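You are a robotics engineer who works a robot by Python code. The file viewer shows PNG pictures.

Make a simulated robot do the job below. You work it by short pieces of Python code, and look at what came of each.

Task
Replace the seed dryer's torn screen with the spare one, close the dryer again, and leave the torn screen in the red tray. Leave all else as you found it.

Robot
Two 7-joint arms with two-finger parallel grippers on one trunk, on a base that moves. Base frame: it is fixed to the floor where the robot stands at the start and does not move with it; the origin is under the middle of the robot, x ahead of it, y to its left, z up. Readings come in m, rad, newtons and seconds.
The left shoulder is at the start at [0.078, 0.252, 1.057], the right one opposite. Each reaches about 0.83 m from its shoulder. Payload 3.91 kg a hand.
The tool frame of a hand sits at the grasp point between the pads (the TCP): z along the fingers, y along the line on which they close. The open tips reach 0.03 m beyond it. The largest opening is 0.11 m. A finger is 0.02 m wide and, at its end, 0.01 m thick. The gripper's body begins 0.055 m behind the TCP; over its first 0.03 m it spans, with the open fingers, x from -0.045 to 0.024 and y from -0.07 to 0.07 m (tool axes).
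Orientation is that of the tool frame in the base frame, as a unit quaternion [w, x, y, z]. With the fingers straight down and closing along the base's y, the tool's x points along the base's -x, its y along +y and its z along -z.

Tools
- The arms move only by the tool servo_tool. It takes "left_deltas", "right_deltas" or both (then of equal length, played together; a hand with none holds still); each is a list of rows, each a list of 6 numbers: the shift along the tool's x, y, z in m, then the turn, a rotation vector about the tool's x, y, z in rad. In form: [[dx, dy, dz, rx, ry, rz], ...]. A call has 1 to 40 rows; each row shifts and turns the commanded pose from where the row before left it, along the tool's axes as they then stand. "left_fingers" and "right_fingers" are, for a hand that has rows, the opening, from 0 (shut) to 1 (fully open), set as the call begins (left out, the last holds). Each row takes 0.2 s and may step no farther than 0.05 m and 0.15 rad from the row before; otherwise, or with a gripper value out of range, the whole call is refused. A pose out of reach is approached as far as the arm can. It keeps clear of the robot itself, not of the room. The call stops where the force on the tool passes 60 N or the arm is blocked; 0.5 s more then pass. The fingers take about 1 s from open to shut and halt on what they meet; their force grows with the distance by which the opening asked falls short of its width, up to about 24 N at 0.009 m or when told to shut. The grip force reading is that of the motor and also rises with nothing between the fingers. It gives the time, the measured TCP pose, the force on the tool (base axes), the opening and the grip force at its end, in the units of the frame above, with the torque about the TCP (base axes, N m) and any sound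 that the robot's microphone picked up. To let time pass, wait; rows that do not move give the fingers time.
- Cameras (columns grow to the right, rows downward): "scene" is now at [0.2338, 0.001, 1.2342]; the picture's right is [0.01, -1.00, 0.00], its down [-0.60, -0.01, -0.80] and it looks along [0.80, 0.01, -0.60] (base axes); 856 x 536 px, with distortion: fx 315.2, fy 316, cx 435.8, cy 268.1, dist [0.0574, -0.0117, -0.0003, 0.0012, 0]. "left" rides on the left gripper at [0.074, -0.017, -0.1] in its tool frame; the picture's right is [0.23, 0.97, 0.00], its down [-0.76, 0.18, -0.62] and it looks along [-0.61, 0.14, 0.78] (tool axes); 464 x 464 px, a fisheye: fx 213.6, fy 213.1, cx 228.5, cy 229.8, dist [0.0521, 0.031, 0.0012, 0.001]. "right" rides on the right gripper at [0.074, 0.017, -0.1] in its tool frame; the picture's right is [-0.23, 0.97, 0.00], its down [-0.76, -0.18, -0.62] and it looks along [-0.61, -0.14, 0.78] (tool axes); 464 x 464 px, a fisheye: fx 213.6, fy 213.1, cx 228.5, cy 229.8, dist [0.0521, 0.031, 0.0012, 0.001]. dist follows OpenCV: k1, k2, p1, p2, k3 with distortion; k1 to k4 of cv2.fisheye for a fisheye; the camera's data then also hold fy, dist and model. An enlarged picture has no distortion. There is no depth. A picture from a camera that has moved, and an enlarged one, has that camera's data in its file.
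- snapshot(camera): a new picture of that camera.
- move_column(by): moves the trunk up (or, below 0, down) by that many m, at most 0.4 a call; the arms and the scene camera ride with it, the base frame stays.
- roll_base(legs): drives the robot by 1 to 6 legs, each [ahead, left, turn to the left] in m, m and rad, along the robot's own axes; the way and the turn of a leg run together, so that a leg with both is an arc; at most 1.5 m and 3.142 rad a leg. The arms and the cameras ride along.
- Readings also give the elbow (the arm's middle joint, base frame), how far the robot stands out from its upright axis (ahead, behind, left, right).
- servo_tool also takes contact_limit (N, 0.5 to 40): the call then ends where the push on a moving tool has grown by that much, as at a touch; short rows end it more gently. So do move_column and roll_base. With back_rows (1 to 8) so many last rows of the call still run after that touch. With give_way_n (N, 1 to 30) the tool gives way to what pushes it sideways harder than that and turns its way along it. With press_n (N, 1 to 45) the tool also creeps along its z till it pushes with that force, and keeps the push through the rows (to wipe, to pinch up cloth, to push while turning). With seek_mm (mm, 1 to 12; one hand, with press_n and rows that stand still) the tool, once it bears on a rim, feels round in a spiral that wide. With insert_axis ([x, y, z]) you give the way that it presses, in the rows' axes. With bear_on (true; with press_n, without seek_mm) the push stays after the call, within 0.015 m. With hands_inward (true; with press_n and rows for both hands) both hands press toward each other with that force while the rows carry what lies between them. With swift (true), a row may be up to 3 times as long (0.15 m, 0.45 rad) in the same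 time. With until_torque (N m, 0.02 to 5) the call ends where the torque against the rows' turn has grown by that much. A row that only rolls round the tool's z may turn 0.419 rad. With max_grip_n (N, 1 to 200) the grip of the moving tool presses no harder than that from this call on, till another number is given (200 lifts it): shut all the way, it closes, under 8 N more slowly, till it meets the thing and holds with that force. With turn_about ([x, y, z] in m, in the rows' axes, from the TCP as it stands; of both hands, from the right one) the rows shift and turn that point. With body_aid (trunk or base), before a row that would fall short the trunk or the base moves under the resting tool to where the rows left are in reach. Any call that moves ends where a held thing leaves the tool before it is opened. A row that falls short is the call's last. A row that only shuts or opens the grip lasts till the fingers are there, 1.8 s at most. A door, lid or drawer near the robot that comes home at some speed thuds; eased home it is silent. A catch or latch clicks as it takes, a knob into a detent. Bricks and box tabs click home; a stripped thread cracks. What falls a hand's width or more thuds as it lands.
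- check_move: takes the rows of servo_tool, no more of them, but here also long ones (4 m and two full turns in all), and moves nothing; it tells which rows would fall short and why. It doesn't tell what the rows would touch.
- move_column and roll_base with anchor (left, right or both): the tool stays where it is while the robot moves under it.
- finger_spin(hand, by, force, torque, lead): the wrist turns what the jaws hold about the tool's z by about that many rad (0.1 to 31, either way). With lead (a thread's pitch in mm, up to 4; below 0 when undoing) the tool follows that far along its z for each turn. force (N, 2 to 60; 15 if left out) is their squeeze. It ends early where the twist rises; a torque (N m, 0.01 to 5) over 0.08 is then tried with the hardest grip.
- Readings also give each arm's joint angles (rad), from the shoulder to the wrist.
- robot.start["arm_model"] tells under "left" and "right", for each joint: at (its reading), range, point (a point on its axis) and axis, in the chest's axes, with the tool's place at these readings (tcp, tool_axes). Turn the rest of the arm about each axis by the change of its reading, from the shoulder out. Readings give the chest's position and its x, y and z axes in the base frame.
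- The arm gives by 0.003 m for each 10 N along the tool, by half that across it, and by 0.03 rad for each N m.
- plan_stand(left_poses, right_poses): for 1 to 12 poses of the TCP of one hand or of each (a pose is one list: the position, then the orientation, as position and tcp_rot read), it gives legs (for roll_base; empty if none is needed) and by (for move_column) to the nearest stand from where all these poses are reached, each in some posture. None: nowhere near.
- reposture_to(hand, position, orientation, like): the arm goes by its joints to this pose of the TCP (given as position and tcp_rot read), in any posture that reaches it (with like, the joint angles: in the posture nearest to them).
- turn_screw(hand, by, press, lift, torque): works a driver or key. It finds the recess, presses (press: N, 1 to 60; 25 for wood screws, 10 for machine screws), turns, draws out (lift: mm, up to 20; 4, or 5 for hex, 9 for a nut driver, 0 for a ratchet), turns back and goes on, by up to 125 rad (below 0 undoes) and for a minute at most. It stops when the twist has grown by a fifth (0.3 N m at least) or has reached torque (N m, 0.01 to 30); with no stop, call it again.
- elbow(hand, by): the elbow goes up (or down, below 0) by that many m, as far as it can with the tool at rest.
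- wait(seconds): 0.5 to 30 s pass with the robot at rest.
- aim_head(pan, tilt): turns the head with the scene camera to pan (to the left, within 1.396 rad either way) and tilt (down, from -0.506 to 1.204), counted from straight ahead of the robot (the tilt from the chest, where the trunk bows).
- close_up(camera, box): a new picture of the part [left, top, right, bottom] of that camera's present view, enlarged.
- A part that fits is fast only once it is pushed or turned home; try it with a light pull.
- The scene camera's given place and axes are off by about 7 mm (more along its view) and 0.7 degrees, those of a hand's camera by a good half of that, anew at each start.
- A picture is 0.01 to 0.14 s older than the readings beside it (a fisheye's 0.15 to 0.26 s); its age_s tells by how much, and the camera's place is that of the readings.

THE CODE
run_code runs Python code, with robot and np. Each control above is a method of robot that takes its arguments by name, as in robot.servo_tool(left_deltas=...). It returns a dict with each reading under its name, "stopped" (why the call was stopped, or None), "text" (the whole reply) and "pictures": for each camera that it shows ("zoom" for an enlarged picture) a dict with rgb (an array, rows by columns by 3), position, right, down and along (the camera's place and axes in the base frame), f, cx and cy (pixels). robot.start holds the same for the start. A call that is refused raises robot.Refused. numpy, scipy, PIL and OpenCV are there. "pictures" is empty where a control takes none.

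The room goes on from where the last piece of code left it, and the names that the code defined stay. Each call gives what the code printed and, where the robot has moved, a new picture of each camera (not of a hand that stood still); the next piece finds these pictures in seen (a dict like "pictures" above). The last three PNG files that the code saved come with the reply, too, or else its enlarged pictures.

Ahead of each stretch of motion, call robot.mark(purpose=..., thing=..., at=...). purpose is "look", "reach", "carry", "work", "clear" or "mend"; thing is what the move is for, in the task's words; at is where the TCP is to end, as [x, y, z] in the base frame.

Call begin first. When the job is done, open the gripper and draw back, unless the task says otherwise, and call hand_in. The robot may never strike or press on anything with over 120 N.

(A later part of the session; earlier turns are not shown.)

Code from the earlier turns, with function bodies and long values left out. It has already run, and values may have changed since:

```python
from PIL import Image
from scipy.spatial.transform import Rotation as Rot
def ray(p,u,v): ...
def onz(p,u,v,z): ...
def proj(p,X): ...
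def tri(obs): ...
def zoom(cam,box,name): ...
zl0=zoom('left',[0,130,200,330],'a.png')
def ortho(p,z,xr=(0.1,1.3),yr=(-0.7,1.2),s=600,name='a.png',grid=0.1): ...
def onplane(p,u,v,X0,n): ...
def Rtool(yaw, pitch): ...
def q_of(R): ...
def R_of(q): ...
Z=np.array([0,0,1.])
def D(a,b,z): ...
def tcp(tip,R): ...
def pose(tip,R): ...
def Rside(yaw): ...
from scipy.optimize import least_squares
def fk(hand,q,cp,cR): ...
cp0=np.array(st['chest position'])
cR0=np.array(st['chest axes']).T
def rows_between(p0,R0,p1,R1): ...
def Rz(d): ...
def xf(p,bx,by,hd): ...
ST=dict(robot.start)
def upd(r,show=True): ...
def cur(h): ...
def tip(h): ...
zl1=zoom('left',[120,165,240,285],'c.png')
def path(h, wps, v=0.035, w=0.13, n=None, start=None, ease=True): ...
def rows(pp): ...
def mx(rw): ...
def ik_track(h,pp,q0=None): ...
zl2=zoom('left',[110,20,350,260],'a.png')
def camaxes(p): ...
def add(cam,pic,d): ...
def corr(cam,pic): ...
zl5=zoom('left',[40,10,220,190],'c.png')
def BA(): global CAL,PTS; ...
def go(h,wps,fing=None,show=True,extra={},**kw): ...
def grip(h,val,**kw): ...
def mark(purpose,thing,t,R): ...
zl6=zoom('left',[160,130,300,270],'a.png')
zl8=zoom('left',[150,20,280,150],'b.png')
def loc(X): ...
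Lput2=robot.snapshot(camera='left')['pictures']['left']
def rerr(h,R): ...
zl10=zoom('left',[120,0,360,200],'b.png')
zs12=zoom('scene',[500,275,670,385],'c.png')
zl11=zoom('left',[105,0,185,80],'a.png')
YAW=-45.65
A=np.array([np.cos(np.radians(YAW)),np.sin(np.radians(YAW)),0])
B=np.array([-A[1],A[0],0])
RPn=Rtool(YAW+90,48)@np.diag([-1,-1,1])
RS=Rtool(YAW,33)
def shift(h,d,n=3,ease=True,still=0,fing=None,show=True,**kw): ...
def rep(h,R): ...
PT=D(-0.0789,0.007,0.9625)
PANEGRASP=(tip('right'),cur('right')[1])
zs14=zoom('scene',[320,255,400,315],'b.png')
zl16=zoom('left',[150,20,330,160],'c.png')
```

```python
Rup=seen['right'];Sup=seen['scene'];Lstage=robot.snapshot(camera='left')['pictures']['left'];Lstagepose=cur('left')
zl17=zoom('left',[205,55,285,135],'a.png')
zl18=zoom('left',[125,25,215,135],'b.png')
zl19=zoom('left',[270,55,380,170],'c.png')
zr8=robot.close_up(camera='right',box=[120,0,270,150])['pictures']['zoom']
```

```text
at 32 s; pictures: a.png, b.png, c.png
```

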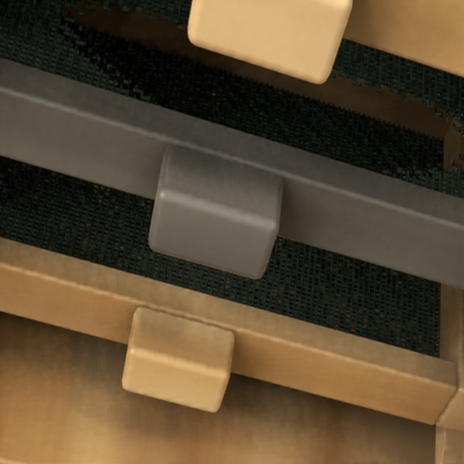

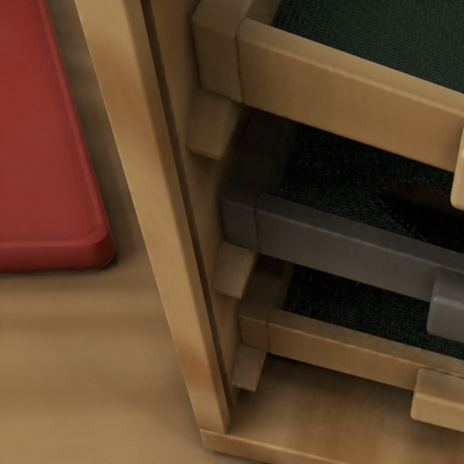

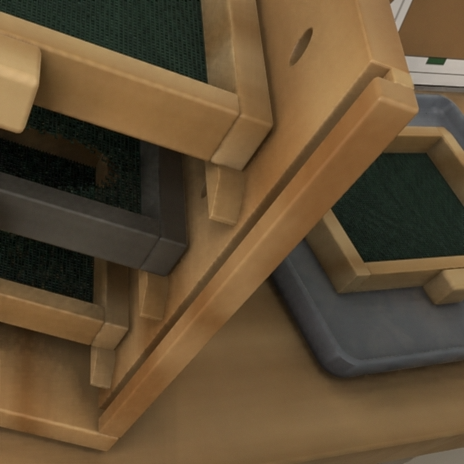

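```python
add('scene',zs14,dict(mTR=(194,365),mTL=(100,319),mBR=(207,428),lTL=(147,485),tTR=(147,190),tTL=(47,140)))
add('left',zl17,dict(mTR=(274,226),mTL=(160,194),mBR=(260,278),lTL=(129,347)))
add('left',zl16,dict(tTR=(290,180),tTL=(222,160)))
add('left',zl19,dict(spsL=(371,275),spFL=(356,277),topFR=(418,111),postRin=(379,99)))
BA()
for k in ('mTR','mTL','mBR','lTL','tTR','tTL','topFL','topFR','postLin','postRin'): print(k,loc(PTS[k]))
c18,c19,c17=[corr('left',p) for p in (zl18,zl19,zl17)]
for af in (-0.055,-0.056):
    print('frame',[loc(onplane(c18,*uv,D(af,0,0),A)) for uv in [(222,198),(256,208),(258,252)]],[loc(onplane(c19,*uv,D(af,0,0),A)) for uv in [(188,245),(161,236),(138,269)]])
PARK=np.array([0.44,-0.56,1.125]);RPark=Rtool(-15,48)@np.diag([-1,-1,1])
wr=[(tip('right')+[-0.005,-0.03,0.018],Rtool(40,48)@np.diag([-1,-1,1])),([0.565,-0.25,1.135],Rtool(15,48)@np.diag([-1,-1,1])),(PARK,RPark)]
pr=path('right',wr);print(mx(rows(pr)),robot.check_move(right_deltas=rows(pr))['text'])
```

```text
scene [ 0.0023 -0.001   0.013   0.0094 -0.0028  0.0048]
left [-0.0003  0.0008  0.0041 -0.002  -0.0045  0.0038]
right [ 0.0059  0.0012 -0.0034 -0.0071 -0.0022  0.0031]
finger [0.0003 0.0006 0.0013]
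gR1 [ 0.5559 -0.0024  0.9696] [0.001  0.0007 0.0009]
gR2 [ 0.5602 -0.0068  0.9696] [0.001  0.0007 0.0009]
gR3 [0.5602 0.0014 0.9696] [0.001  0.0007 0.0009]
gR4 [ 0.5643 -0.0026  0.9696] [0.001  0.0007 0.0009]
knob [0.6876 0.0132 1.0005] [0.0011 0.0005 0.0016]
lTL [0.6492 0.0725 0.8619] [0.0015 0.0012 0.0018]
lidBL [0.8308 0.0228 0.9761] [0.0014 0.0008 0.0012]
lidBR [ 0.6785 -0.1286  0.976 ] [0.0009 0.0009 0.0012]
lidFL [0.6993 0.1544 0.9759] [0.0011 0.0007 0.0012]
lidFR [0.5475 0.004  0.976 ] [0.0008 0.0007 0.0012]
mBR [0.6289 0.0546 0.8905] [0.0013 0.0012 0.0015]
mTL [0.6484 0.0727 0.9018] [0.0015 0.0012 0.0015]
mTR [0.6299 0.0546 0.9026] [0.0013 0.0012 0.0014]
postLin [0.6909 0.1411 0.9697] [0.0017 0.001  0.0009]
postRin [0.5582 0.0119 0.9694] [0.0007 0.0007 0.0008]
spFL [ 0.5512 -0.2245  0.8364] [0.0014 0.001  0.0015]
spFR [ 0.4849 -0.3966  0.8362] [0.0016 0.0017 0.0016]
spsL [ 0.5457 -0.2358  0.8363] [0.0014 0.0012 0.0016]
spsR [ 0.4882 -0.3844  0.8363] [0.0018 0.0018 0.0016]
tTL [0.6487 0.0731 0.941 ] [0.0014 0.0012 0.0013]
tTR [0.6291 0.0544 0.9421] [0.0013 0.0012 0.0012]
topBR [ 0.6738 -0.1244  0.9698] [0.0016 0.0014 0.0009]
topFL [0.6998 0.1489 0.9696] [0.0015 0.0009 0.0009]
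topFR [0.5501 0.0042 0.9695] [0.0007 0.0007 0.0008]
tsL [0.7042 0.1064 0.9451] [0.0021 0.0011 0.0014]
wallLin [0.701  0.131  0.9698] [0.0012 0.0008 0.0008]
[('lidFR', 'left', 2.1), ('lidFL', 'left', 1.6), ('lidBR', 'left', 1.6), ('spFR', 'left', 3.7), ('lidFL', 'left', 1.5), ('lidBR', 'left', 1.8), ('spFR', 'left', 2.7)]
mTR [-0.0695 -0.0119  0.9026]
mTL [-0.0695  0.014   0.9018]
mBR [-0.0702 -0.0126  0.8905]
lTL [-0.0689  0.0144  0.8619]
tTR [-0.0699 -0.0126  0.9421]
tTL [-0.0696  0.0145  0.941 ]
topFL [-0.0881  0.104   0.9696]
topFR [-0.0893 -0.1042  0.9695]
postLin [-0.0888  0.0922  0.9697]
postRin [-0.0891 -0.0931  0.9694]
frame [array([-0.055 ,  0.0907,  0.9044]), array([-0.055 ,  0.0793,  0.9045]), array([-0.055 ,  0.0803,  0.8907])] [array([-0.055 , -0.0898,  0.9042]), array([-0.055 , -0.0782,  0.9045]), array([-0.055 , -0.0775,  0.8906])]
frame [array([-0.056 ,  0.0903,  0.905 ]), array([-0.056 ,  0.079 ,  0.9051]), array([-0.056 ,  0.08  ,  0.8914])] [array([-0.056 , -0.0893,  0.9048]), array([-0.056 , -0.0777,  0.9051]), array([-0.056 , -0.0771,  0.8913])]
(22, np.float64(0.033), np.float64(0.054)) every row is in reach
at 32 s; pictures: scene
```

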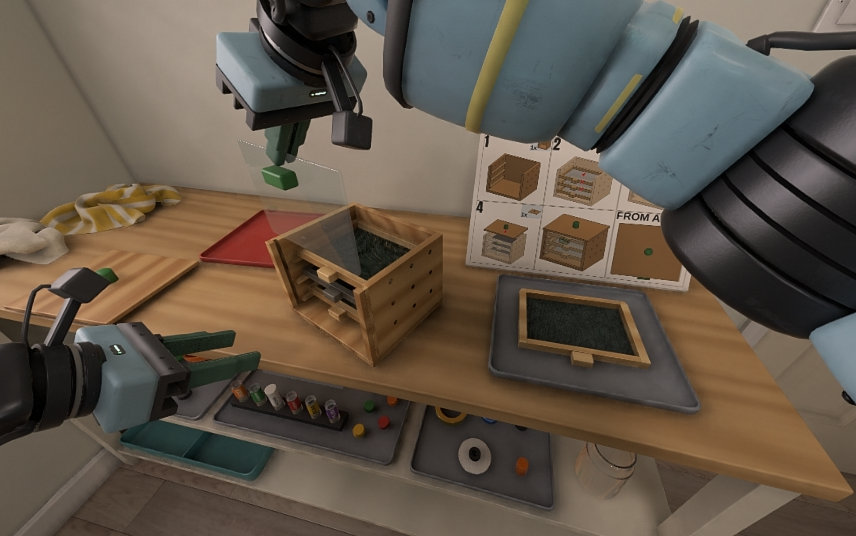

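```python
TAB=D(-0.0605,0.001,0.9005)
pl=path('left',[(D(-0.066,0.001,0.9005),RS)],n=22);pr=path('right',wr,n=22)
mark('reach',"torn screen",TAB,RS)
r=upd(robot.servo_tool(left_deltas=rows(pl),right_deltas=rows(pr)));rep('left',RS)
zl20=zoom('left',[160,120,300,260],'a.png')
zs15=zoom('scene',[285,255,375,325],'b.png')
zl21=zoom('left',[60,60,400,300],'c.png')
```

```text
stopped: None t 36.6
left tip [0.6425 0.0645 0.8969] F [0.6, 0.6, 0.0] T [0.04, -0.04, 0.01] w 0.0492 g 0.0 q [2.035, 1.018, -1.559, 1.997, -2.182, 0.63, 0.642] el [0.363, 0.4653, 1.0373]
right tip [ 0.4397 -0.5612  1.1231] F [-0.8, 0.3, -1.9] T [0.0, -0.01, -0.05] w 0.0036 g 23.5 q [2.431, 1.356, -1.159, 1.824, -1.709, 1.602, -2.627] el [0.0672, -0.5928, 1.0949]
base [-0.0037, 0.0, -0.173] chest [0.0595, -0.0101, 1.0675]
left loc [-0.0678  0.004   0.8969] rerr [0.1358 0.094  0.2335] F [-0.0096  0.8485  0.    ] T [0.0566 0.0006 0.01  ] w 0.0492 None
at 37 s; pictures: scene, right, left, a.png, b.png, c.png
```

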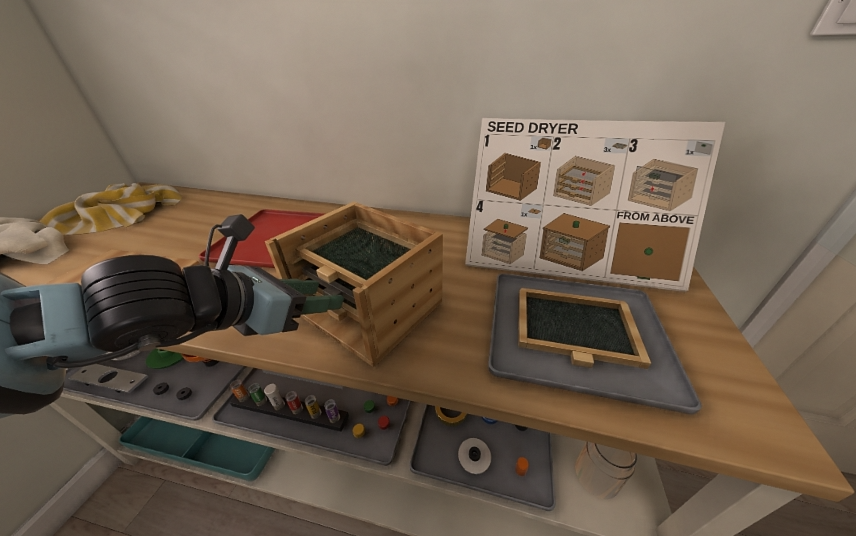

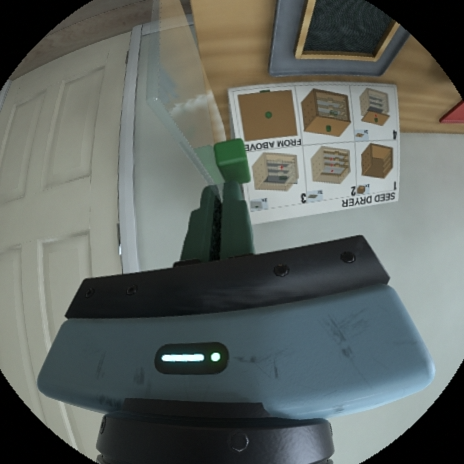

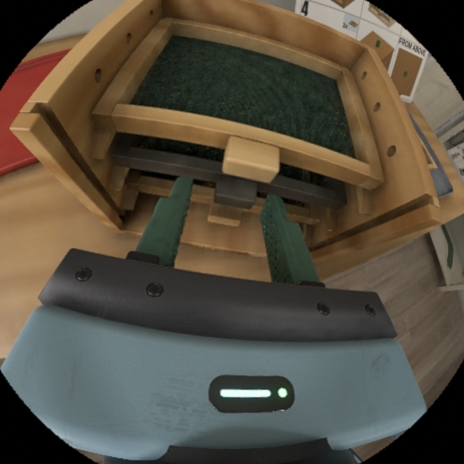

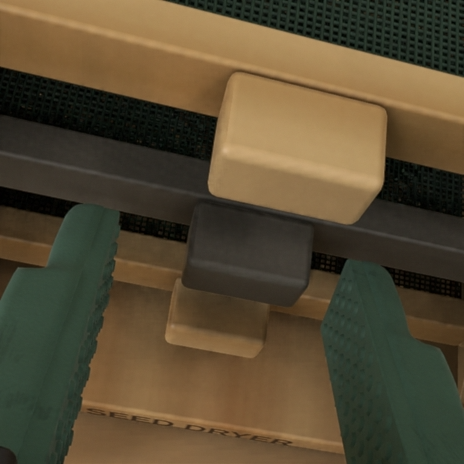

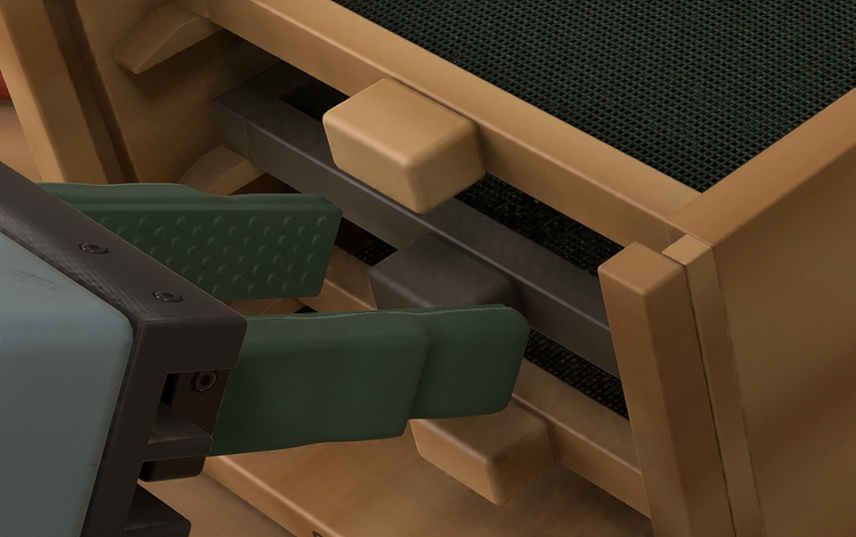

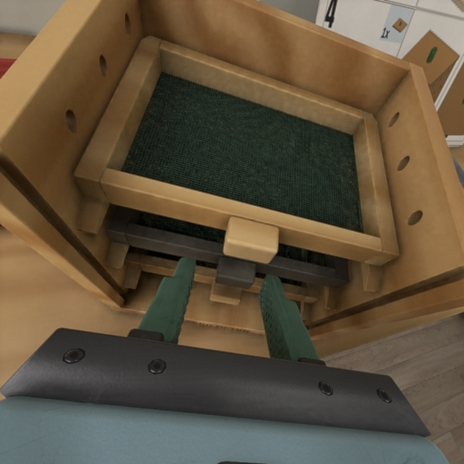

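```python
cpN=np.array([0.0592,-0.0102,1.0685]);cRN=Rz(np.degrees(-0.173))@cR0
H=[(zl0,[0.4392,0.2218,1.0601],[2.426,0.791,-1.227,1.885,-1.178,2.011,-1.923],cp0,cR0),
(zl1,[0.4707,0.1432,1.0593],[2.426,0.791,-1.227,1.885,-1.176,2.011,-1.923],[0.0591,-0.0098,1.0687],cRN),
(zl2,[0.641,0.0179,1.0312],[2.377,0.559,-1.501,1.887,-2.178,1.553,1.396],[0.0591,-0.0103,1.069],cRN),
(zl6,[0.6933,0.0128,0.993],[2.314,0.525,-1.567,1.728,-2.25,1.401,1.337],[0.0591,-0.0102,1.0685],cRN),
(Lput2,[0.8372,0.5048,0.8472],[2.009,0.967,-1.569,0.899,-2.094,0.689,0.717],[0.0592,-0.0102,1.0682],cRN),
(zl10,[0.5461,0.1529,0.9038],[2.035,1.435,-1.583,2.349,-2.129,0.579,0.564],[0.059,-0.0103,1.069],cRN),
(zl20,tip('left'),ST['left_joint angles'],ST['chest position'],np.array(ST['chest axes']).T)]
for pic,t,q,cp,cR in H:
    p,R,_=fk('left',q,np.array(cp),cR);print('read-fk',(np.array(t)-(p+0.03*R[:,2]))*1000,'cam-fk',R.T@(pic['position']-p)*1000,'cam-read',R.T@(pic['position']-np.array(t)+0.03*R[:,2])*1000)
c20=corr('left',zl20)
print('mid tab',[loc(onz(c20,*uv,0.9025)) for uv in [(187,259),(306,281),(196,204),(313,226)]],'top tab',[loc(onz(c20,*uv,0.942)) for uv in [(223,153),(378,182)]])
p,R=cur('left');print(loc(tip('left')),[loc(onplane(c20,*uv,p+0.0093*R[:,0],R[:,0])) for uv in [(120,211),(346,259)]])
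```

```text
read-fk [ 0.715  -0.0283  0.3638] cam-fk [ 71.1008 -17.1543 -98.8653] cam-read [ 71.8162 -17.1262 -98.5025]
read-fk [ 1.4121 -0.676  -1.5359] cam-fk [ 71.7089 -16.7326 -96.834 ] cam-read [ 73.2171 -16.311  -98.3693]
read-fk [ 0.0965 -0.7494 -2.1324] cam-fk [ 73.8137 -16.4457 -97.2597] cam-read [ 75.3434 -17.1866 -98.7524]
read-fk [ 1.7139  0.7314 -1.3723] cam-fk [ 74.195  -16.5856 -96.9072] cam-read [ 74.1919 -15.7008 -99.0454]
read-fk [-0.4841  0.4122 -2.0805] cam-fk [ 73.7188 -16.0102 -97.5312] cam-read [ 75.5203 -15.4598 -98.6192]
read-fk [ 0.5142 -1.5547 -0.978 ] cam-fk [ 72.8895 -18.1329 -97.4263] cam-read [ 72.9022 -18.8598 -99.1895]
read-fk [-0.4884 -0.7148 -1.8239] cam-fk [ 72.6238 -17.8276 -97.6445] cam-read [ 74.0574 -18.6833 -98.7793]
mid tab [array([-0.0704,  0.0157,  0.9025]), array([-0.0698, -0.0109,  0.9025]), array([-0.0566,  0.0158,  0.9025]), array([-0.0558, -0.0112,  0.9025])] top tab [array([-0.0718,  0.0148,  0.942 ]), array([-0.0706, -0.0107,  0.942 ])]
[-0.0678  0.004   0.8969] [array([-0.0641,  0.0314,  0.9056]), array([-0.0642, -0.0186,  0.9057])]
at 37 s; pictures: none, as the robot has not moved
```

```python
def fkp(h,q=None):
    p,R,_=fk(h,q if q is not None else ST[h+'_joint angles'],cpN,cRN);return p+0.03*R[:,2],R
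def rep(h,R):
    M=np.stack([A,B,Z]);t,Rf=fkp(h);print(h,'loc',loc(tip(h)),'fk',loc(t),'rerr',rerr(h,R),'fk',np.degrees(M@Rot.from_matrix(Rf@R.T).as_rotvec()),'F',M@ST[h+'_contact_force'],'T',M@ST[h+'_wrist_torque'],'w',ST[h+'_gripper_width'],ST['stopped'])
rep('left',RS)
r=shift('left',0.007*A-0.0038*B+0.003*Z,n=2,show=False);rep('left',RS)
zl22=zoom('left',[160,120,300,260],'a.png')
zs16=zoom('scene',[285,255,375,325],'b.png')
```

```text
left loc [-0.0678  0.004   0.8969] fk [-0.0681  0.0046  0.9002] rerr [0.1358 0.094  0.2335] fk [0.2151 0.1004 0.2248] F [-0.0096  0.8485  0.    ] T [0.0566 0.0006 0.01  ] w 0.0492 None
left loc [-0.058  -0.0002  0.903 ] fk [-0.0601 -0.0005  0.9043] rerr [0.1783 0.1119 0.3769] fk [0.1405 0.2513 0.2714] F [-0.0603 -0.92    0.9   ] T [-0.007  -0.0072 -0.02  ] w 0.0492 None
at 37 s; pictures: scene, left, a.png, b.png
```

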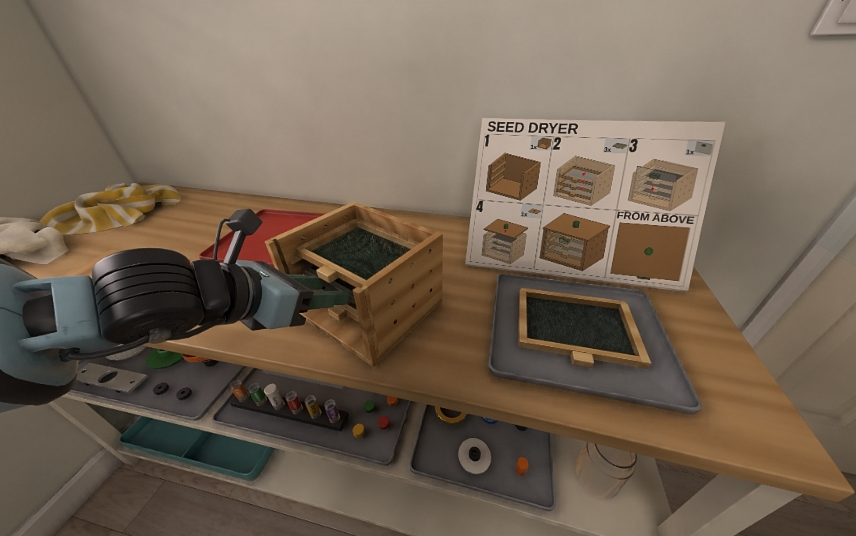

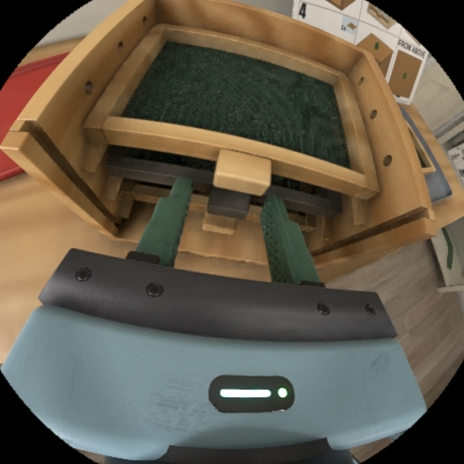

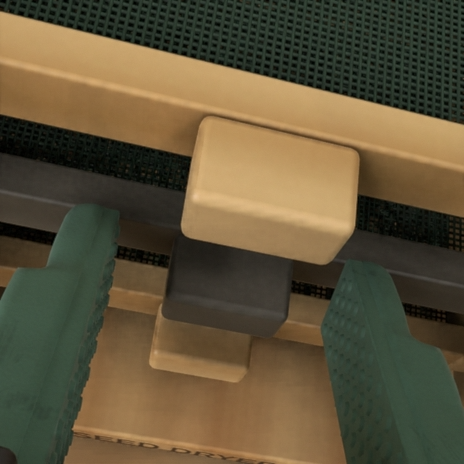

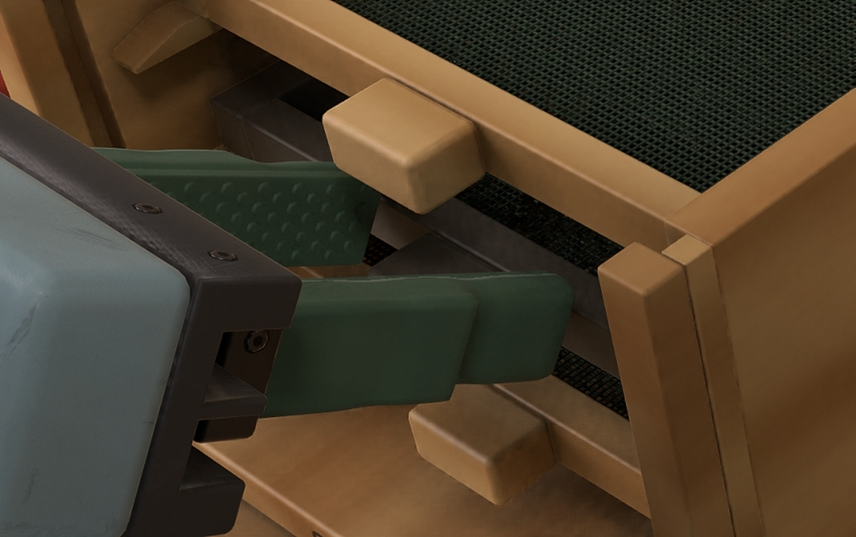

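```python
c16=corr('scene',zs16);c15=corr('scene',zs15)
print('lower corner before',loc(onplane(c15,319,295,D(0,0.0046+0.025,0),B)),'now',loc(onplane(c16,360,264,D(0,0.025,0),B)))
print('tab corner',loc(onplane(c15,369,270,D(0,0.0145,0),B)),loc(onplane(c15,431,233,D(0,0.0145,0),B)))
c22=corr('left',zl22);p,R=cur('left')
print('mid tab',[loc(onz(c22,*uv,0.9025)) for uv in [(167,292),(286,313)]],[loc(onplane(c22,*uv,p+0.0093*R[:,0],R[:,0])) for uv in [(120,211),(346,259)]])
```

```text
lower corner before [-0.0739  0.0296  0.8906] now [-0.0654  0.025   0.8956]
tab corner [-0.0696  0.0145  0.9021] [-0.0539  0.0145  0.9015]
mid tab [array([-0.0675,  0.0146,  0.9025]), array([-0.067 , -0.0126,  0.9025])] [array([-0.0563,  0.0273,  0.9129]), array([-0.0565, -0.0221,  0.9132])]
at 37 s; pictures: none, as the robot has not moved
```

```python
r=shift('left',-0.001*B-0.003*Z,n=1,still=5,fing=0.0,show=False);rep('left',RS)
TORNGRASP=(tip('left'),cur('left')[1],list(ST['left_joint angles']))
Ltorn=robot.snapshot(camera='left')['pictures']['left']
zl23=zoom('left',[160,120,300,260],'a.png')
zs17=zoom('scene',[285,255,375,325],'b.png')
print(robot.check_move(left_deltas=[[float(x) for x in cur('left')[1].T@(-0.02*A)]+[0,0,0]]*10)['text'])
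```

```text
left loc [-0.0591 -0.001   0.9001] fk [-0.0605 -0.0019  0.9025] rerr [0.1358 0.094  0.2335] fk [0.1752 0.0422 0.2124] F [1.476  0.7946 2.3   ] T [ 0.0501 -0.0489  0.02  ] w 0.027 None
every row is in reach
at 39 s; pictures: scene, left, a.png, b.png
```

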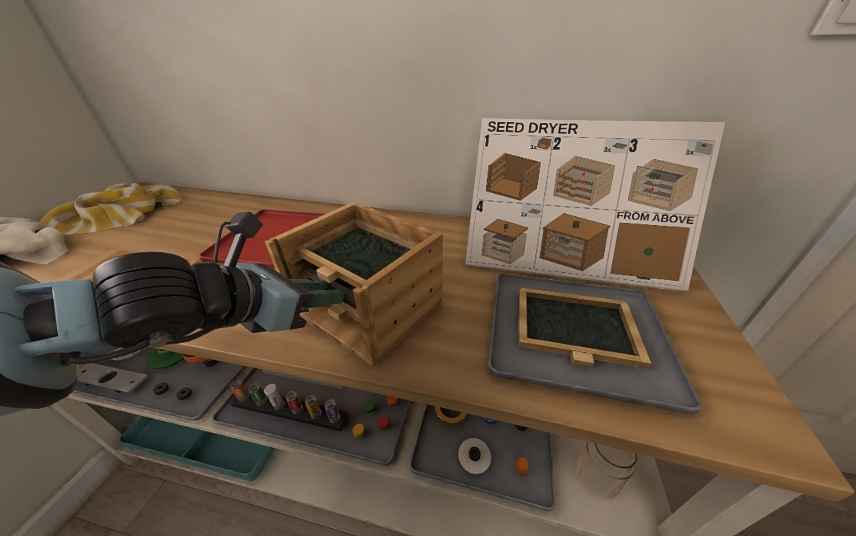

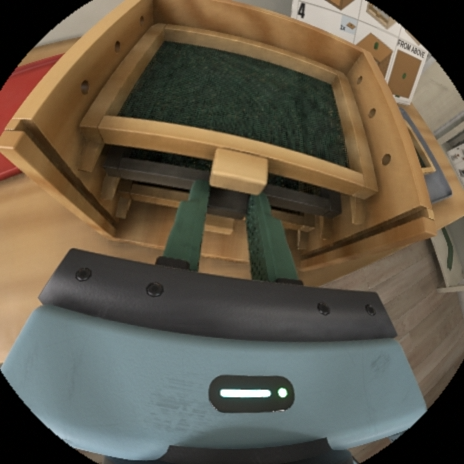

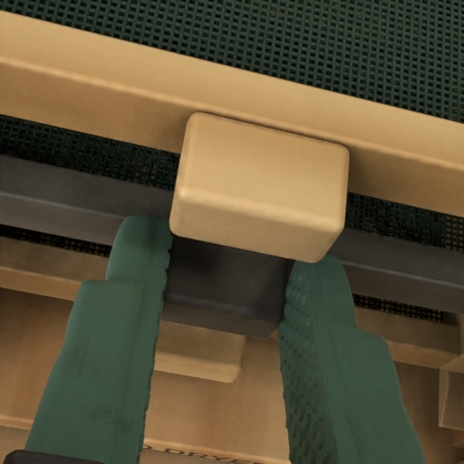

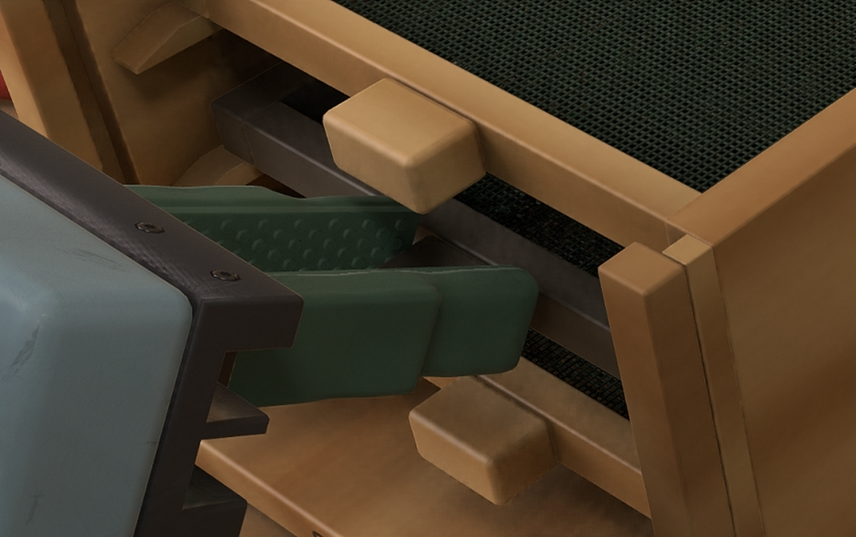

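```python
def steps(h,ds,fing=None,**kw):
    R=cur(h)[1];a={h+'_deltas':[[float(x) for x in R.T@np.array(d,float)]+[0,0,0] for d in ds]}
    if fing is not None: a[h+'_fingers']=fing
    return upd(robot.servo_tool(**a,**kw),False)
mark('work','torn screen',D(-0.242,0,0.902),RS)
r=steps('left',[-0.003*A+0.0015*Z,-0.008*A+0.0005*Z]+[-0.0122*A]*14,contact_limit=6.0);rep('left',RS)
TORNOUT=(tip('left'),cur('left')[1],list(ST['left_joint angles']));print(TORNOUT[2])
zl24=zoom('left',[100,20,380,260],'a.png')
zs18=zoom('scene',[130,230,400,420],'b.png')
```

```text
left loc [-0.242  -0.0015  0.8997] fk [-0.2421 -0.0022  0.8994] rerr [-0.2109  0.1166  0.3361] fk [-0.3225  0.1329  0.2493] F [-0.2129  0.0683 -0.1   ] T [-0.0149  0.0705 -0.02  ] w 0.027 None
[1.974, 1.588, -1.557, 2.421, -2.054, 0.517, 0.452]
at 46 s; pictures: scene, left, a.png, b.png
```

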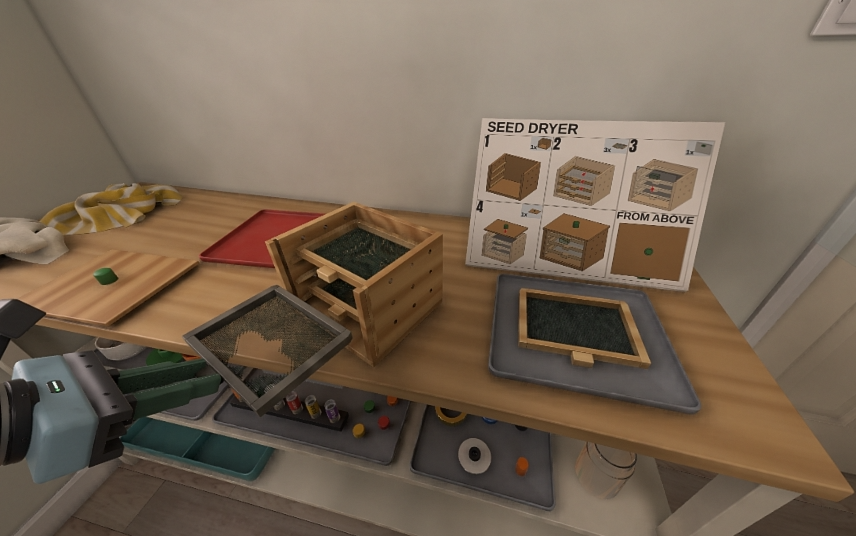

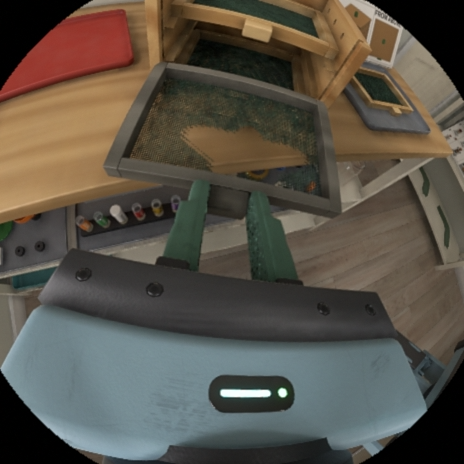

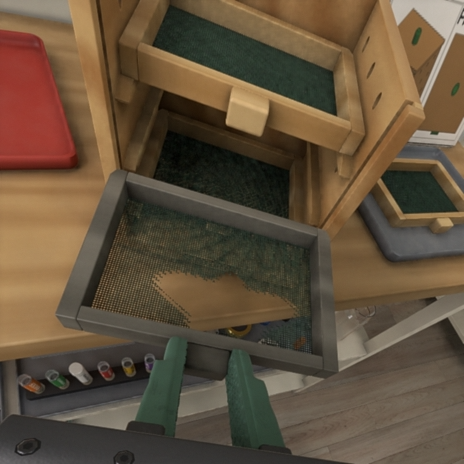

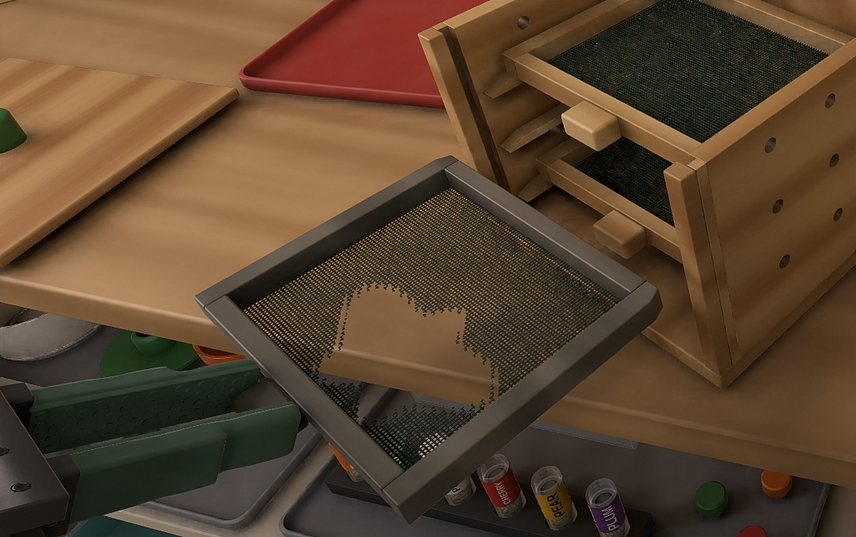

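```python
Lout=seen['left'];Sout=seen['scene']
c18=corr('scene',zs18);c24=corr('left',zl24)
for n,a,b in [('FL',(194,297),(56,314)),('FR',(400,506),(338,371)),('BLseam',(457,160),(128,172)),('BRseam',(646,281),(318,228))]:
    X,e=tri([(c18,*a),(c24,*b)]);print(n,loc(X),e,loc(onz(c18,*a,0.903)))
c5l=corr('left',zl5);c8l=corr('left',zl8);c11=corr('left',zl11)
RT=[onz(c5l,224,290,0.832),onz(c5l,305,195,0.832),onz(c5l,447,267,0.832),onz(c11,217,415,0.832)];print(RT,onz(c8l,208,200,0.832),onz(c18,238,76,0.832))
RC=np.mean(RT,0);d=RT[1]-RT[0]+RT[2]-RT[3];print(RC,np.degrees(np.arctan2(d[1],d[0])))
RR=Rtool(-18,33);hR=np.array([np.cos(np.radians(-18)),np.sin(np.radians(-18)),0]);lR=np.array([-hR[1],hR[0],0])
REDT=RC-0.072*hR+0.005*lR;REDT[2]=0.848;print(REDT)
wl=[(D(-0.262,0.08,0.91),Rtool(-38,33)),([0.665,0.335,0.905],Rtool(-22,33)),(REDT-0.015*hR+[0,0,0.03],RR),(REDT,RR)]
pl=path('left',wl,v=0.028);print(mx(rows(pl)),robot.check_move(left_deltas=rows(pl))['text'])
def screen_pts(p,R,pitch=33):
    t=p+0.03*R[:,2];h=R[:,2]*np.cos(np.radians(pitch))+R[:,0]*np.sin(np.radians(pitch));l=-R[:,1];up=np.cross(h,l)
    return np.array([t+a*h+b*l-0.011*up for a in np.linspace(0.006,0.139,12) for b in np.linspace(-0.091,0.091,16)])
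def dry_clear(P):
    L=np.array([loc(x) for x in P]);d=np.stack([np.abs(L[:,0])-0.091,np.abs(L[:,1])-0.105,L[:,2]-0.97],1);return np.linalg.norm(np.maximum(d,0),axis=1).min()
print([round(float(dry_clear(screen_pts(*x))),3) for x in pl])
```

```text
FL [-0.2351  0.0909  0.8999] [0.0006, 0.0006] [-0.2359  0.0859  0.903 ]
FR [-0.2338 -0.0916  0.9014] [0.0007, 0.0007] [-0.2346 -0.0933  0.903 ]
BLseam [-0.1027  0.0803  0.9019] [0.0008, 0.0008] [-0.104   0.0775  0.903 ]
BRseam [-0.1019 -0.0795  0.9031] [0.0007, 0.0007] [-0.1025 -0.0801  0.903 ]
[array([0.9019, 0.382 , 0.832 ]), array([1.1231, 0.3136, 0.832 ]), array([1.0417, 0.0588, 0.832 ]), array([0.8233, 0.1232, 0.832 ])] [1.0466 0.0576 0.832 ] [0.9012 0.3757 0.832 ]
[0.9725 0.2194 0.832 ] -16.815791171528517
[0.9056 0.2464 0.848 ]
(20, np.float64(0.031), np.float64(0.058)) every row is in reach
[0.012, 0.014, 0.018, 0.021, 0.021, 0.019, 0.017, 0.02, 0.049, 0.068, 0.075, 0.078, 0.08, 0.083, 0.094, 0.105, 0.114, 0.123, 0.13, 0.135, 0.136]
at 46 s; pictures: scene
```

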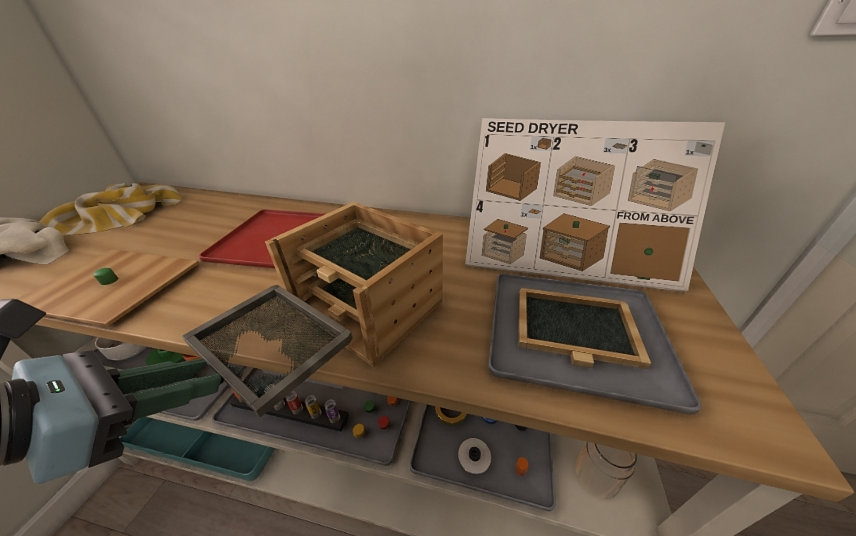

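```python
mark('carry','torn screen',REDT-[0,0,0.013],RR)
wl[0]=(D(-0.267,0.085,0.91),Rtool(-38,33));wl[1]=([0.66,0.34,0.905],Rtool(-22,33))
pl=path('left',wl,v=0.028);print([round(float(dry_clear(screen_pts(*x))),3) for x in pl]);t=robot.check_move(left_deltas=rows(pl))['text'];print(t)
if t.startswith('every'):
    r=upd(robot.servo_tool(left_deltas=rows(pl)))
    if r['stopped'] is None:
        r=steps('left',[-0.002*Z]*10,contact_limit=2.5);print(tip('left'));rep('left',RR)
z=zoom('left',[70,10,400,280],'a.png')
```

```text
[0.012, 0.014, 0.019, 0.024, 0.026, 0.025, 0.023, 0.025, 0.053, 0.071, 0.078, 0.081, 0.082, 0.084, 0.095, 0.105, 0.114, 0.123, 0.13, 0.135, 0.136]
every row is in reach
stopped: None t 50.6
left tip [0.9055 0.2445 0.8493] F [0.4, -0.2, -1.0] T [0.06, 0.08, 0.01] w 0.027 g 24.1 q [1.955, 0.63, -1.461, 0.735, -1.593, 0.466, -0.099] el [0.427, 0.3559, 1.0059]
right tip [ 0.4409 -0.5613  1.1241] F [0.1, 1.1, -0.6] T [-0.01, 0.04, 0.0] w 0.0036 g 24.3 q [2.48, 1.358, -1.213, 1.824, -1.702, 1.593, -2.625] el [0.0674, -0.5905, 1.0982]
base [-0.0037, 0.0, -0.173] chest [0.0607, -0.0111, 1.0671]
[0.9056 0.2443 0.8348]
left loc [-0.0125  0.3178  0.8348] fk [-0.0134  0.3178  0.8393] rerr [ 0.2983 -0.0613 -0.2171] fk [ 0.3597 -0.0605 -0.2862] F [0.4226 0.1462 0.7   ] T [-0.0427  0.0278  0.    ] w 0.027 stopped in row 10 (left hand): the force on the tool changed by as much as was asked; the commanded pose now lies on the row's line, as far along as the tool got
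at 53 s; pictures: scene, left, a.png
```

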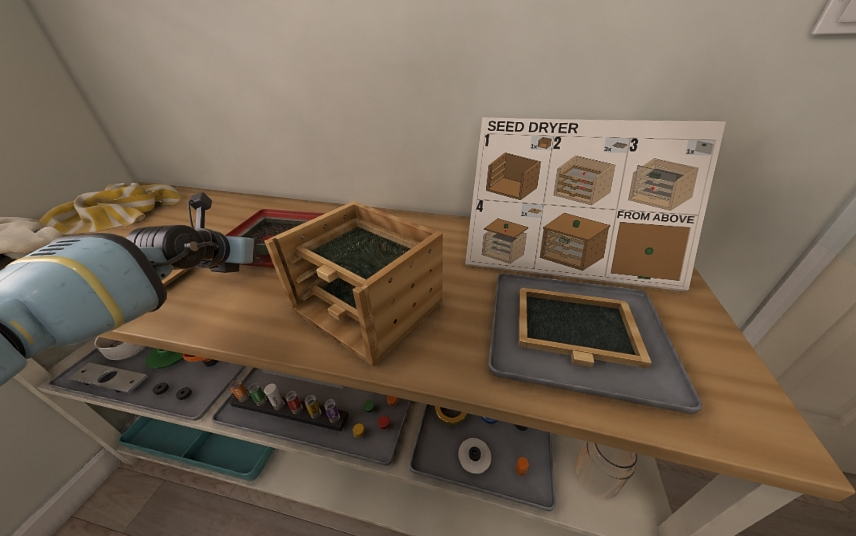

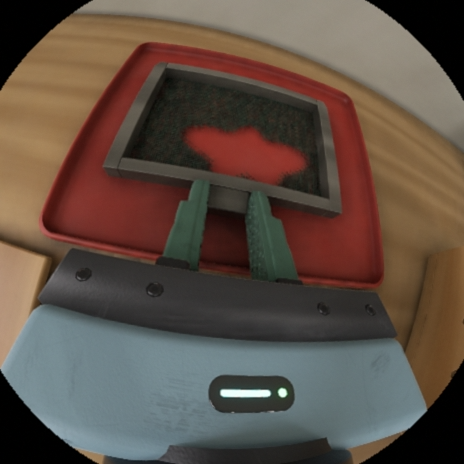

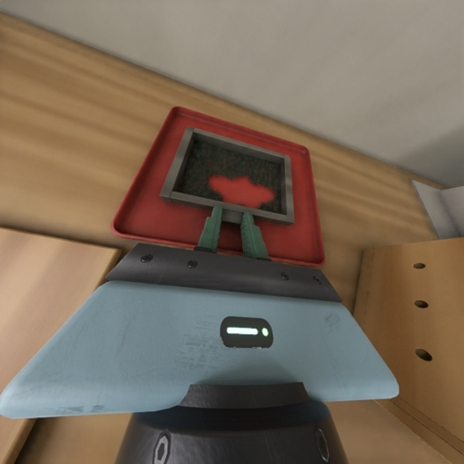

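```python
mark('clear','torn screen',tip('left')-0.03*hR+[0,0,0.06],RR)
r=grip('left',0.45)
c12=corr('scene',zs12)
for zz in (0.8365,0.838):
    q=[onz(c12,*uv,zz) for uv in [(114,327),(741,421),(155,333),(697,414),(152,67),(598,125),(377,405),(474,421)]]
    f=q[0]-q[1];s=q[4]-q[2]+q[5]-q[3];print(zz,(q[0]+q[1])/2,np.linalg.norm(f),np.degrees(np.arctan2(f[1],f[0]))-90,np.degrees(np.arctan2(s[1],s[0])),np.linalg.norm(s)/2,(q[6]+q[7])/2)
SY=-21.3;hS=np.array([np.cos(np.radians(SY)),np.sin(np.radians(SY)),0]);lS=np.array([-hS[1],hS[0],0]);RSp=Rtool(SY,33)
SPT=(q[0]+q[1])/2-0.0065*hS;SPT[2]=0.835
preS=SPT-0.022*hS+[0,0,0.022]
wl=[(tip('left')-0.04*hR+[0,0,0.06],RR),([0.76,0.17,1.015],Rtool(-20,33)),([0.60,-0.06,1.025],RSp),([0.50,-0.25,0.95],RSp),(preS,RSp)]
pl=path('left',wl,v=0.036);print(mx(rows(pl)),robot.check_move(left_deltas=rows(pl))['text'])
def hand_pts(p,R):
    L=[[x,y,z] for x in(-0.045,0.024) for y in(-0.07,0,0.07) for z in(-0.055,-0.085,-0.11)]+[[x,y,z] for x in(-0.01,0.01) for y in(-0.04,0.04) for z in(0.03,0,-0.03)]+[[0.09,-0.017,-0.1]]
    return p+np.array(L)@R.T
def arm_clear(h,pp):
    out=[]
    for (p,R),(qq,e) in zip(pp,ik_track(h,pp)):
        pts=fk(h,qq,cpN,cRN)[2];out.append((round(float(dry_clear(hand_pts(p,R))),3),round(float(dry_clear([pts[3]+(pts[5]-pts[3])*t for t in np.linspace(0,1,8)]))-0.065,3)))
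    return out
print(arm_clear('left',pl))
```

```text
stopped: None t 53.7
left tip [0.9056 0.2442 0.8348] F [0.1, 0.1, 0.1] T [0.01, 0.0, -0.01] w 0.049 g 0.1 q [1.929, 0.613, -1.445, 0.702, -1.573, 0.447, -0.138] el [0.4268, 0.3499, 0.9987]
right tip [ 0.4408 -0.5614  1.1241] F [0.1, -1.2, -1.6] T [0.0, 0.04, 0.0] w 0.0036 g 23.8 q [2.48, 1.358, -1.213, 1.824, -1.702, 1.593, -2.625] el [0.0674, -0.5905, 1.0982]
base [-0.0037, 0.0, -0.173] chest [0.0607, -0.0111, 1.067]
0.8365 [ 0.5174 -0.3103  0.8365] 0.1853590429398807 -20.93186817248764 -21.974319850403482 0.13431243958130962 [ 0.5028 -0.3046  0.8365]
0.838 [ 0.5163 -0.3092  0.838 ] 0.18464791813546202 -20.931868172487626 -21.974319850403482 0.1337971536485956 [ 0.5018 -0.3036  0.838 ]
(27, np.float64(0.039), np.float64(0.007)) every row is in reach
[(0.086, 0.089), (0.086, 0.091), (0.085, 0.097), (0.082, 0.105), (0.073, 0.113), (0.054, 0.121), (0.038, 0.132), (0.048, 0.143), (0.044, 0.151), (0.038, 0.153), (0.04, 0.153), (0.042, 0.151), (0.044, 0.149), (0.045, 0.145), (0.046, 0.142), (0.046, 0.141), (0.047, 0.146), (0.046, 0.151), (0.049, 0.152), (0.071, 0.15), (0.099, 0.144), (0.127, 0.137), (0.152, 0.129), (0.173, 0.123), (0.19, 0.114), (0.203, 0.107), (0.211, 0.104), (0.214, 0.103)]
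at 54 s; pictures: scene, left
```

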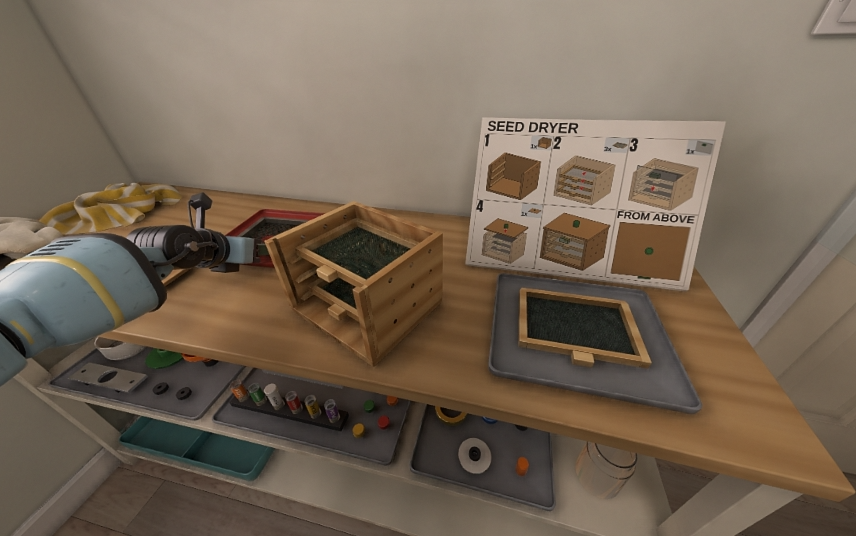

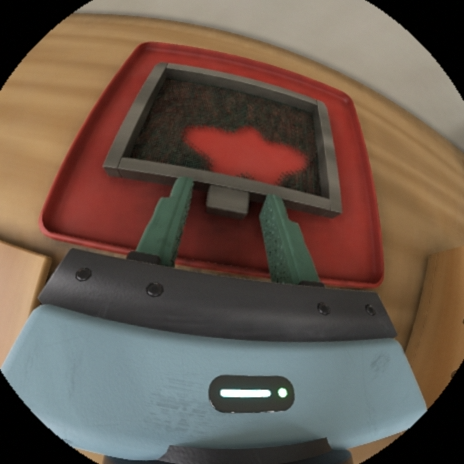

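```python
zref1=robot.close_up(camera='left',box=[160,120,300,260])['pictures']['zoom'];zref2=robot.close_up(camera='left',box=[100,40,350,240])['pictures']['zoom'];refpose=cur('left')
mark('reach','spare screen',SPT,RSp)
r=upd(robot.servo_tool(left_deltas=rows(pl)));print(preS);rep('left',RSp)
def side(ims,name): Image.fromarray(np.hstack([i['rgb'] if isinstance(i,dict) else i for i in ims])).save(name)
def cu(cam,box): return robot.close_up(camera=cam,box=box)['pictures']['zoom']
za=cu('left',[160,120,300,260]);zb=cu('left',[100,40,350,240])
side([zref1,za],'a.png');side([zref2,zb],'b.png')
```

```text
stopped: None t 59.6
left tip [ 0.4887 -0.2994  0.8576] F [-0.6, 0.1, -0.6] T [0.02, 0.02, -0.02] w 0.049 g 0.0 q [1.998, -0.284, -1.689, 1.482, -2.695, 1.534, 1.655] el [0.401, 0.0605, 1.0079]
right tip [ 0.4407 -0.5614  1.124 ] F [0.0, -0.1, -1.0] T [0.0, 0.01, 0.03] w 0.0036 g 23.9 q [2.478, 1.36, -1.215, 1.824, -1.702, 1.592, -2.625] el [0.0618, -0.5917, 1.0973]
base [-0.0037, 0.0, -0.173] chest [0.059, -0.0094, 1.0659]
[ 0.4898 -0.2989  0.857 ]
left loc [ 0.0849 -0.3603  0.8576] fk [ 0.0832 -0.3611  0.8594] rerr [-0.0171  0.002   0.3091] fk [-0.0662 -0.0272  0.271 ] F [-0.4909 -0.3591 -0.6   ] T [-0.0003  0.0283 -0.02  ] w 0.049 None
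at 60 s; pictures: scene, left, a.png, b.png
```

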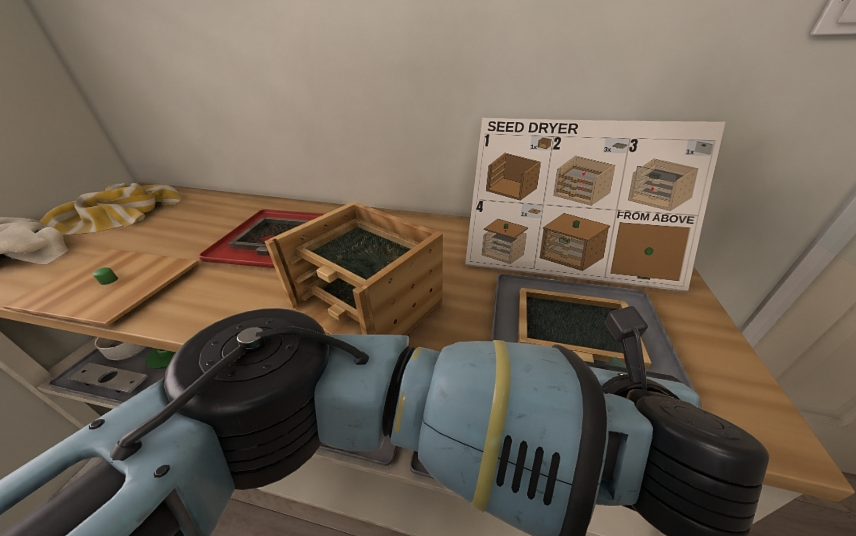

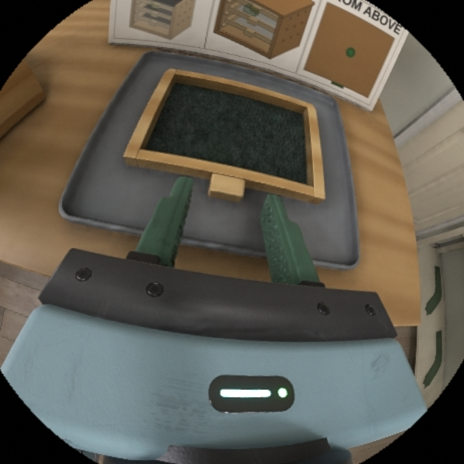

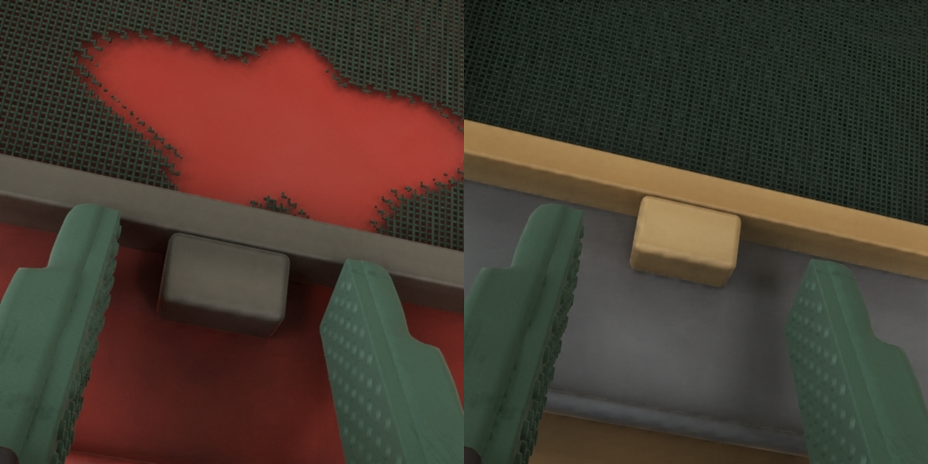

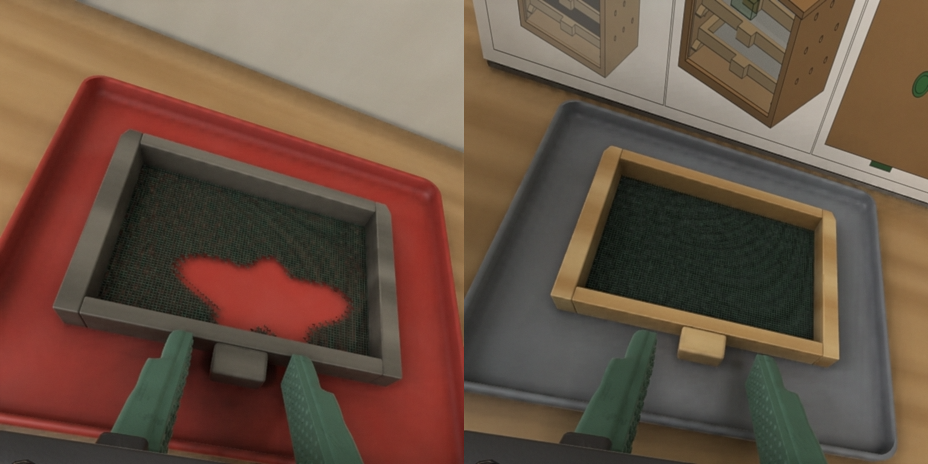

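```python
def rel(pic,uvs,h):
    c=corr('left',pic);return np.array([onz(c,*uv,c['position'][2]-h)-c['position'] for uv in uvs])
def yawof(R): return np.degrees(np.arctan2(-R[0,1]*-1,-R[1,1]))
href=corr('left',zref2)['position'][2]-0.838;hnow=corr('left',zb)['position'][2]-0.838;print(href,hnow)
Pr=np.vstack([rel(zref2,[(53,307),(402,378),(143,133),(377,203)],href),rel(zref1,[(170,233),(290,254)],href)])[:,:2]
Pn=np.vstack([rel(zb,[(87,295),(375,359),(158,149),(359,209)],1),rel(za,[(178,195),(278,215)],1)])[:,:2]
def f(x): return (Pr@Rz(x[3])[:2,:2].T+x[:2]-Pn*x[2]).ravel()
s=least_squares(f,[0,0,0.15,0]);print(s.x,s.fun*1000,'width',np.linalg.norm(Pr[0]-Pr[1]))
print('yaw ref',yawof(refpose[1]),'now',yawof(cur('left')[1]),'wanted',yawof(refpose[1])+s.x[3])
dd=np.array([s.x[0],s.x[1],href-s.x[2]]);print(dd,tip('left')+dd,SPT,dd@hS,dd@lS)
```

```text
0.12370619789154613 0.14640750923824186
[ 0.0223 -0.0097  0.1465 -3.063 ] [-0.0611  0.0889  0.5172 -0.2698  0.3481  0.2827 -0.7702 -0.0393 -0.1805
 -0.0924  0.1465  0.0298] width 0.17944297428322722
yaw ref -18.216726120184575 now -20.990919445609567 wanted -21.27969307334936
[ 0.0223 -0.0097 -0.0228] [ 0.511  -0.3091  0.8348] [ 0.5103 -0.3069  0.835 ] 0.024307672084240662 -0.000893371945445511
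at 60 s; pictures: none, as the robot has not moved
```

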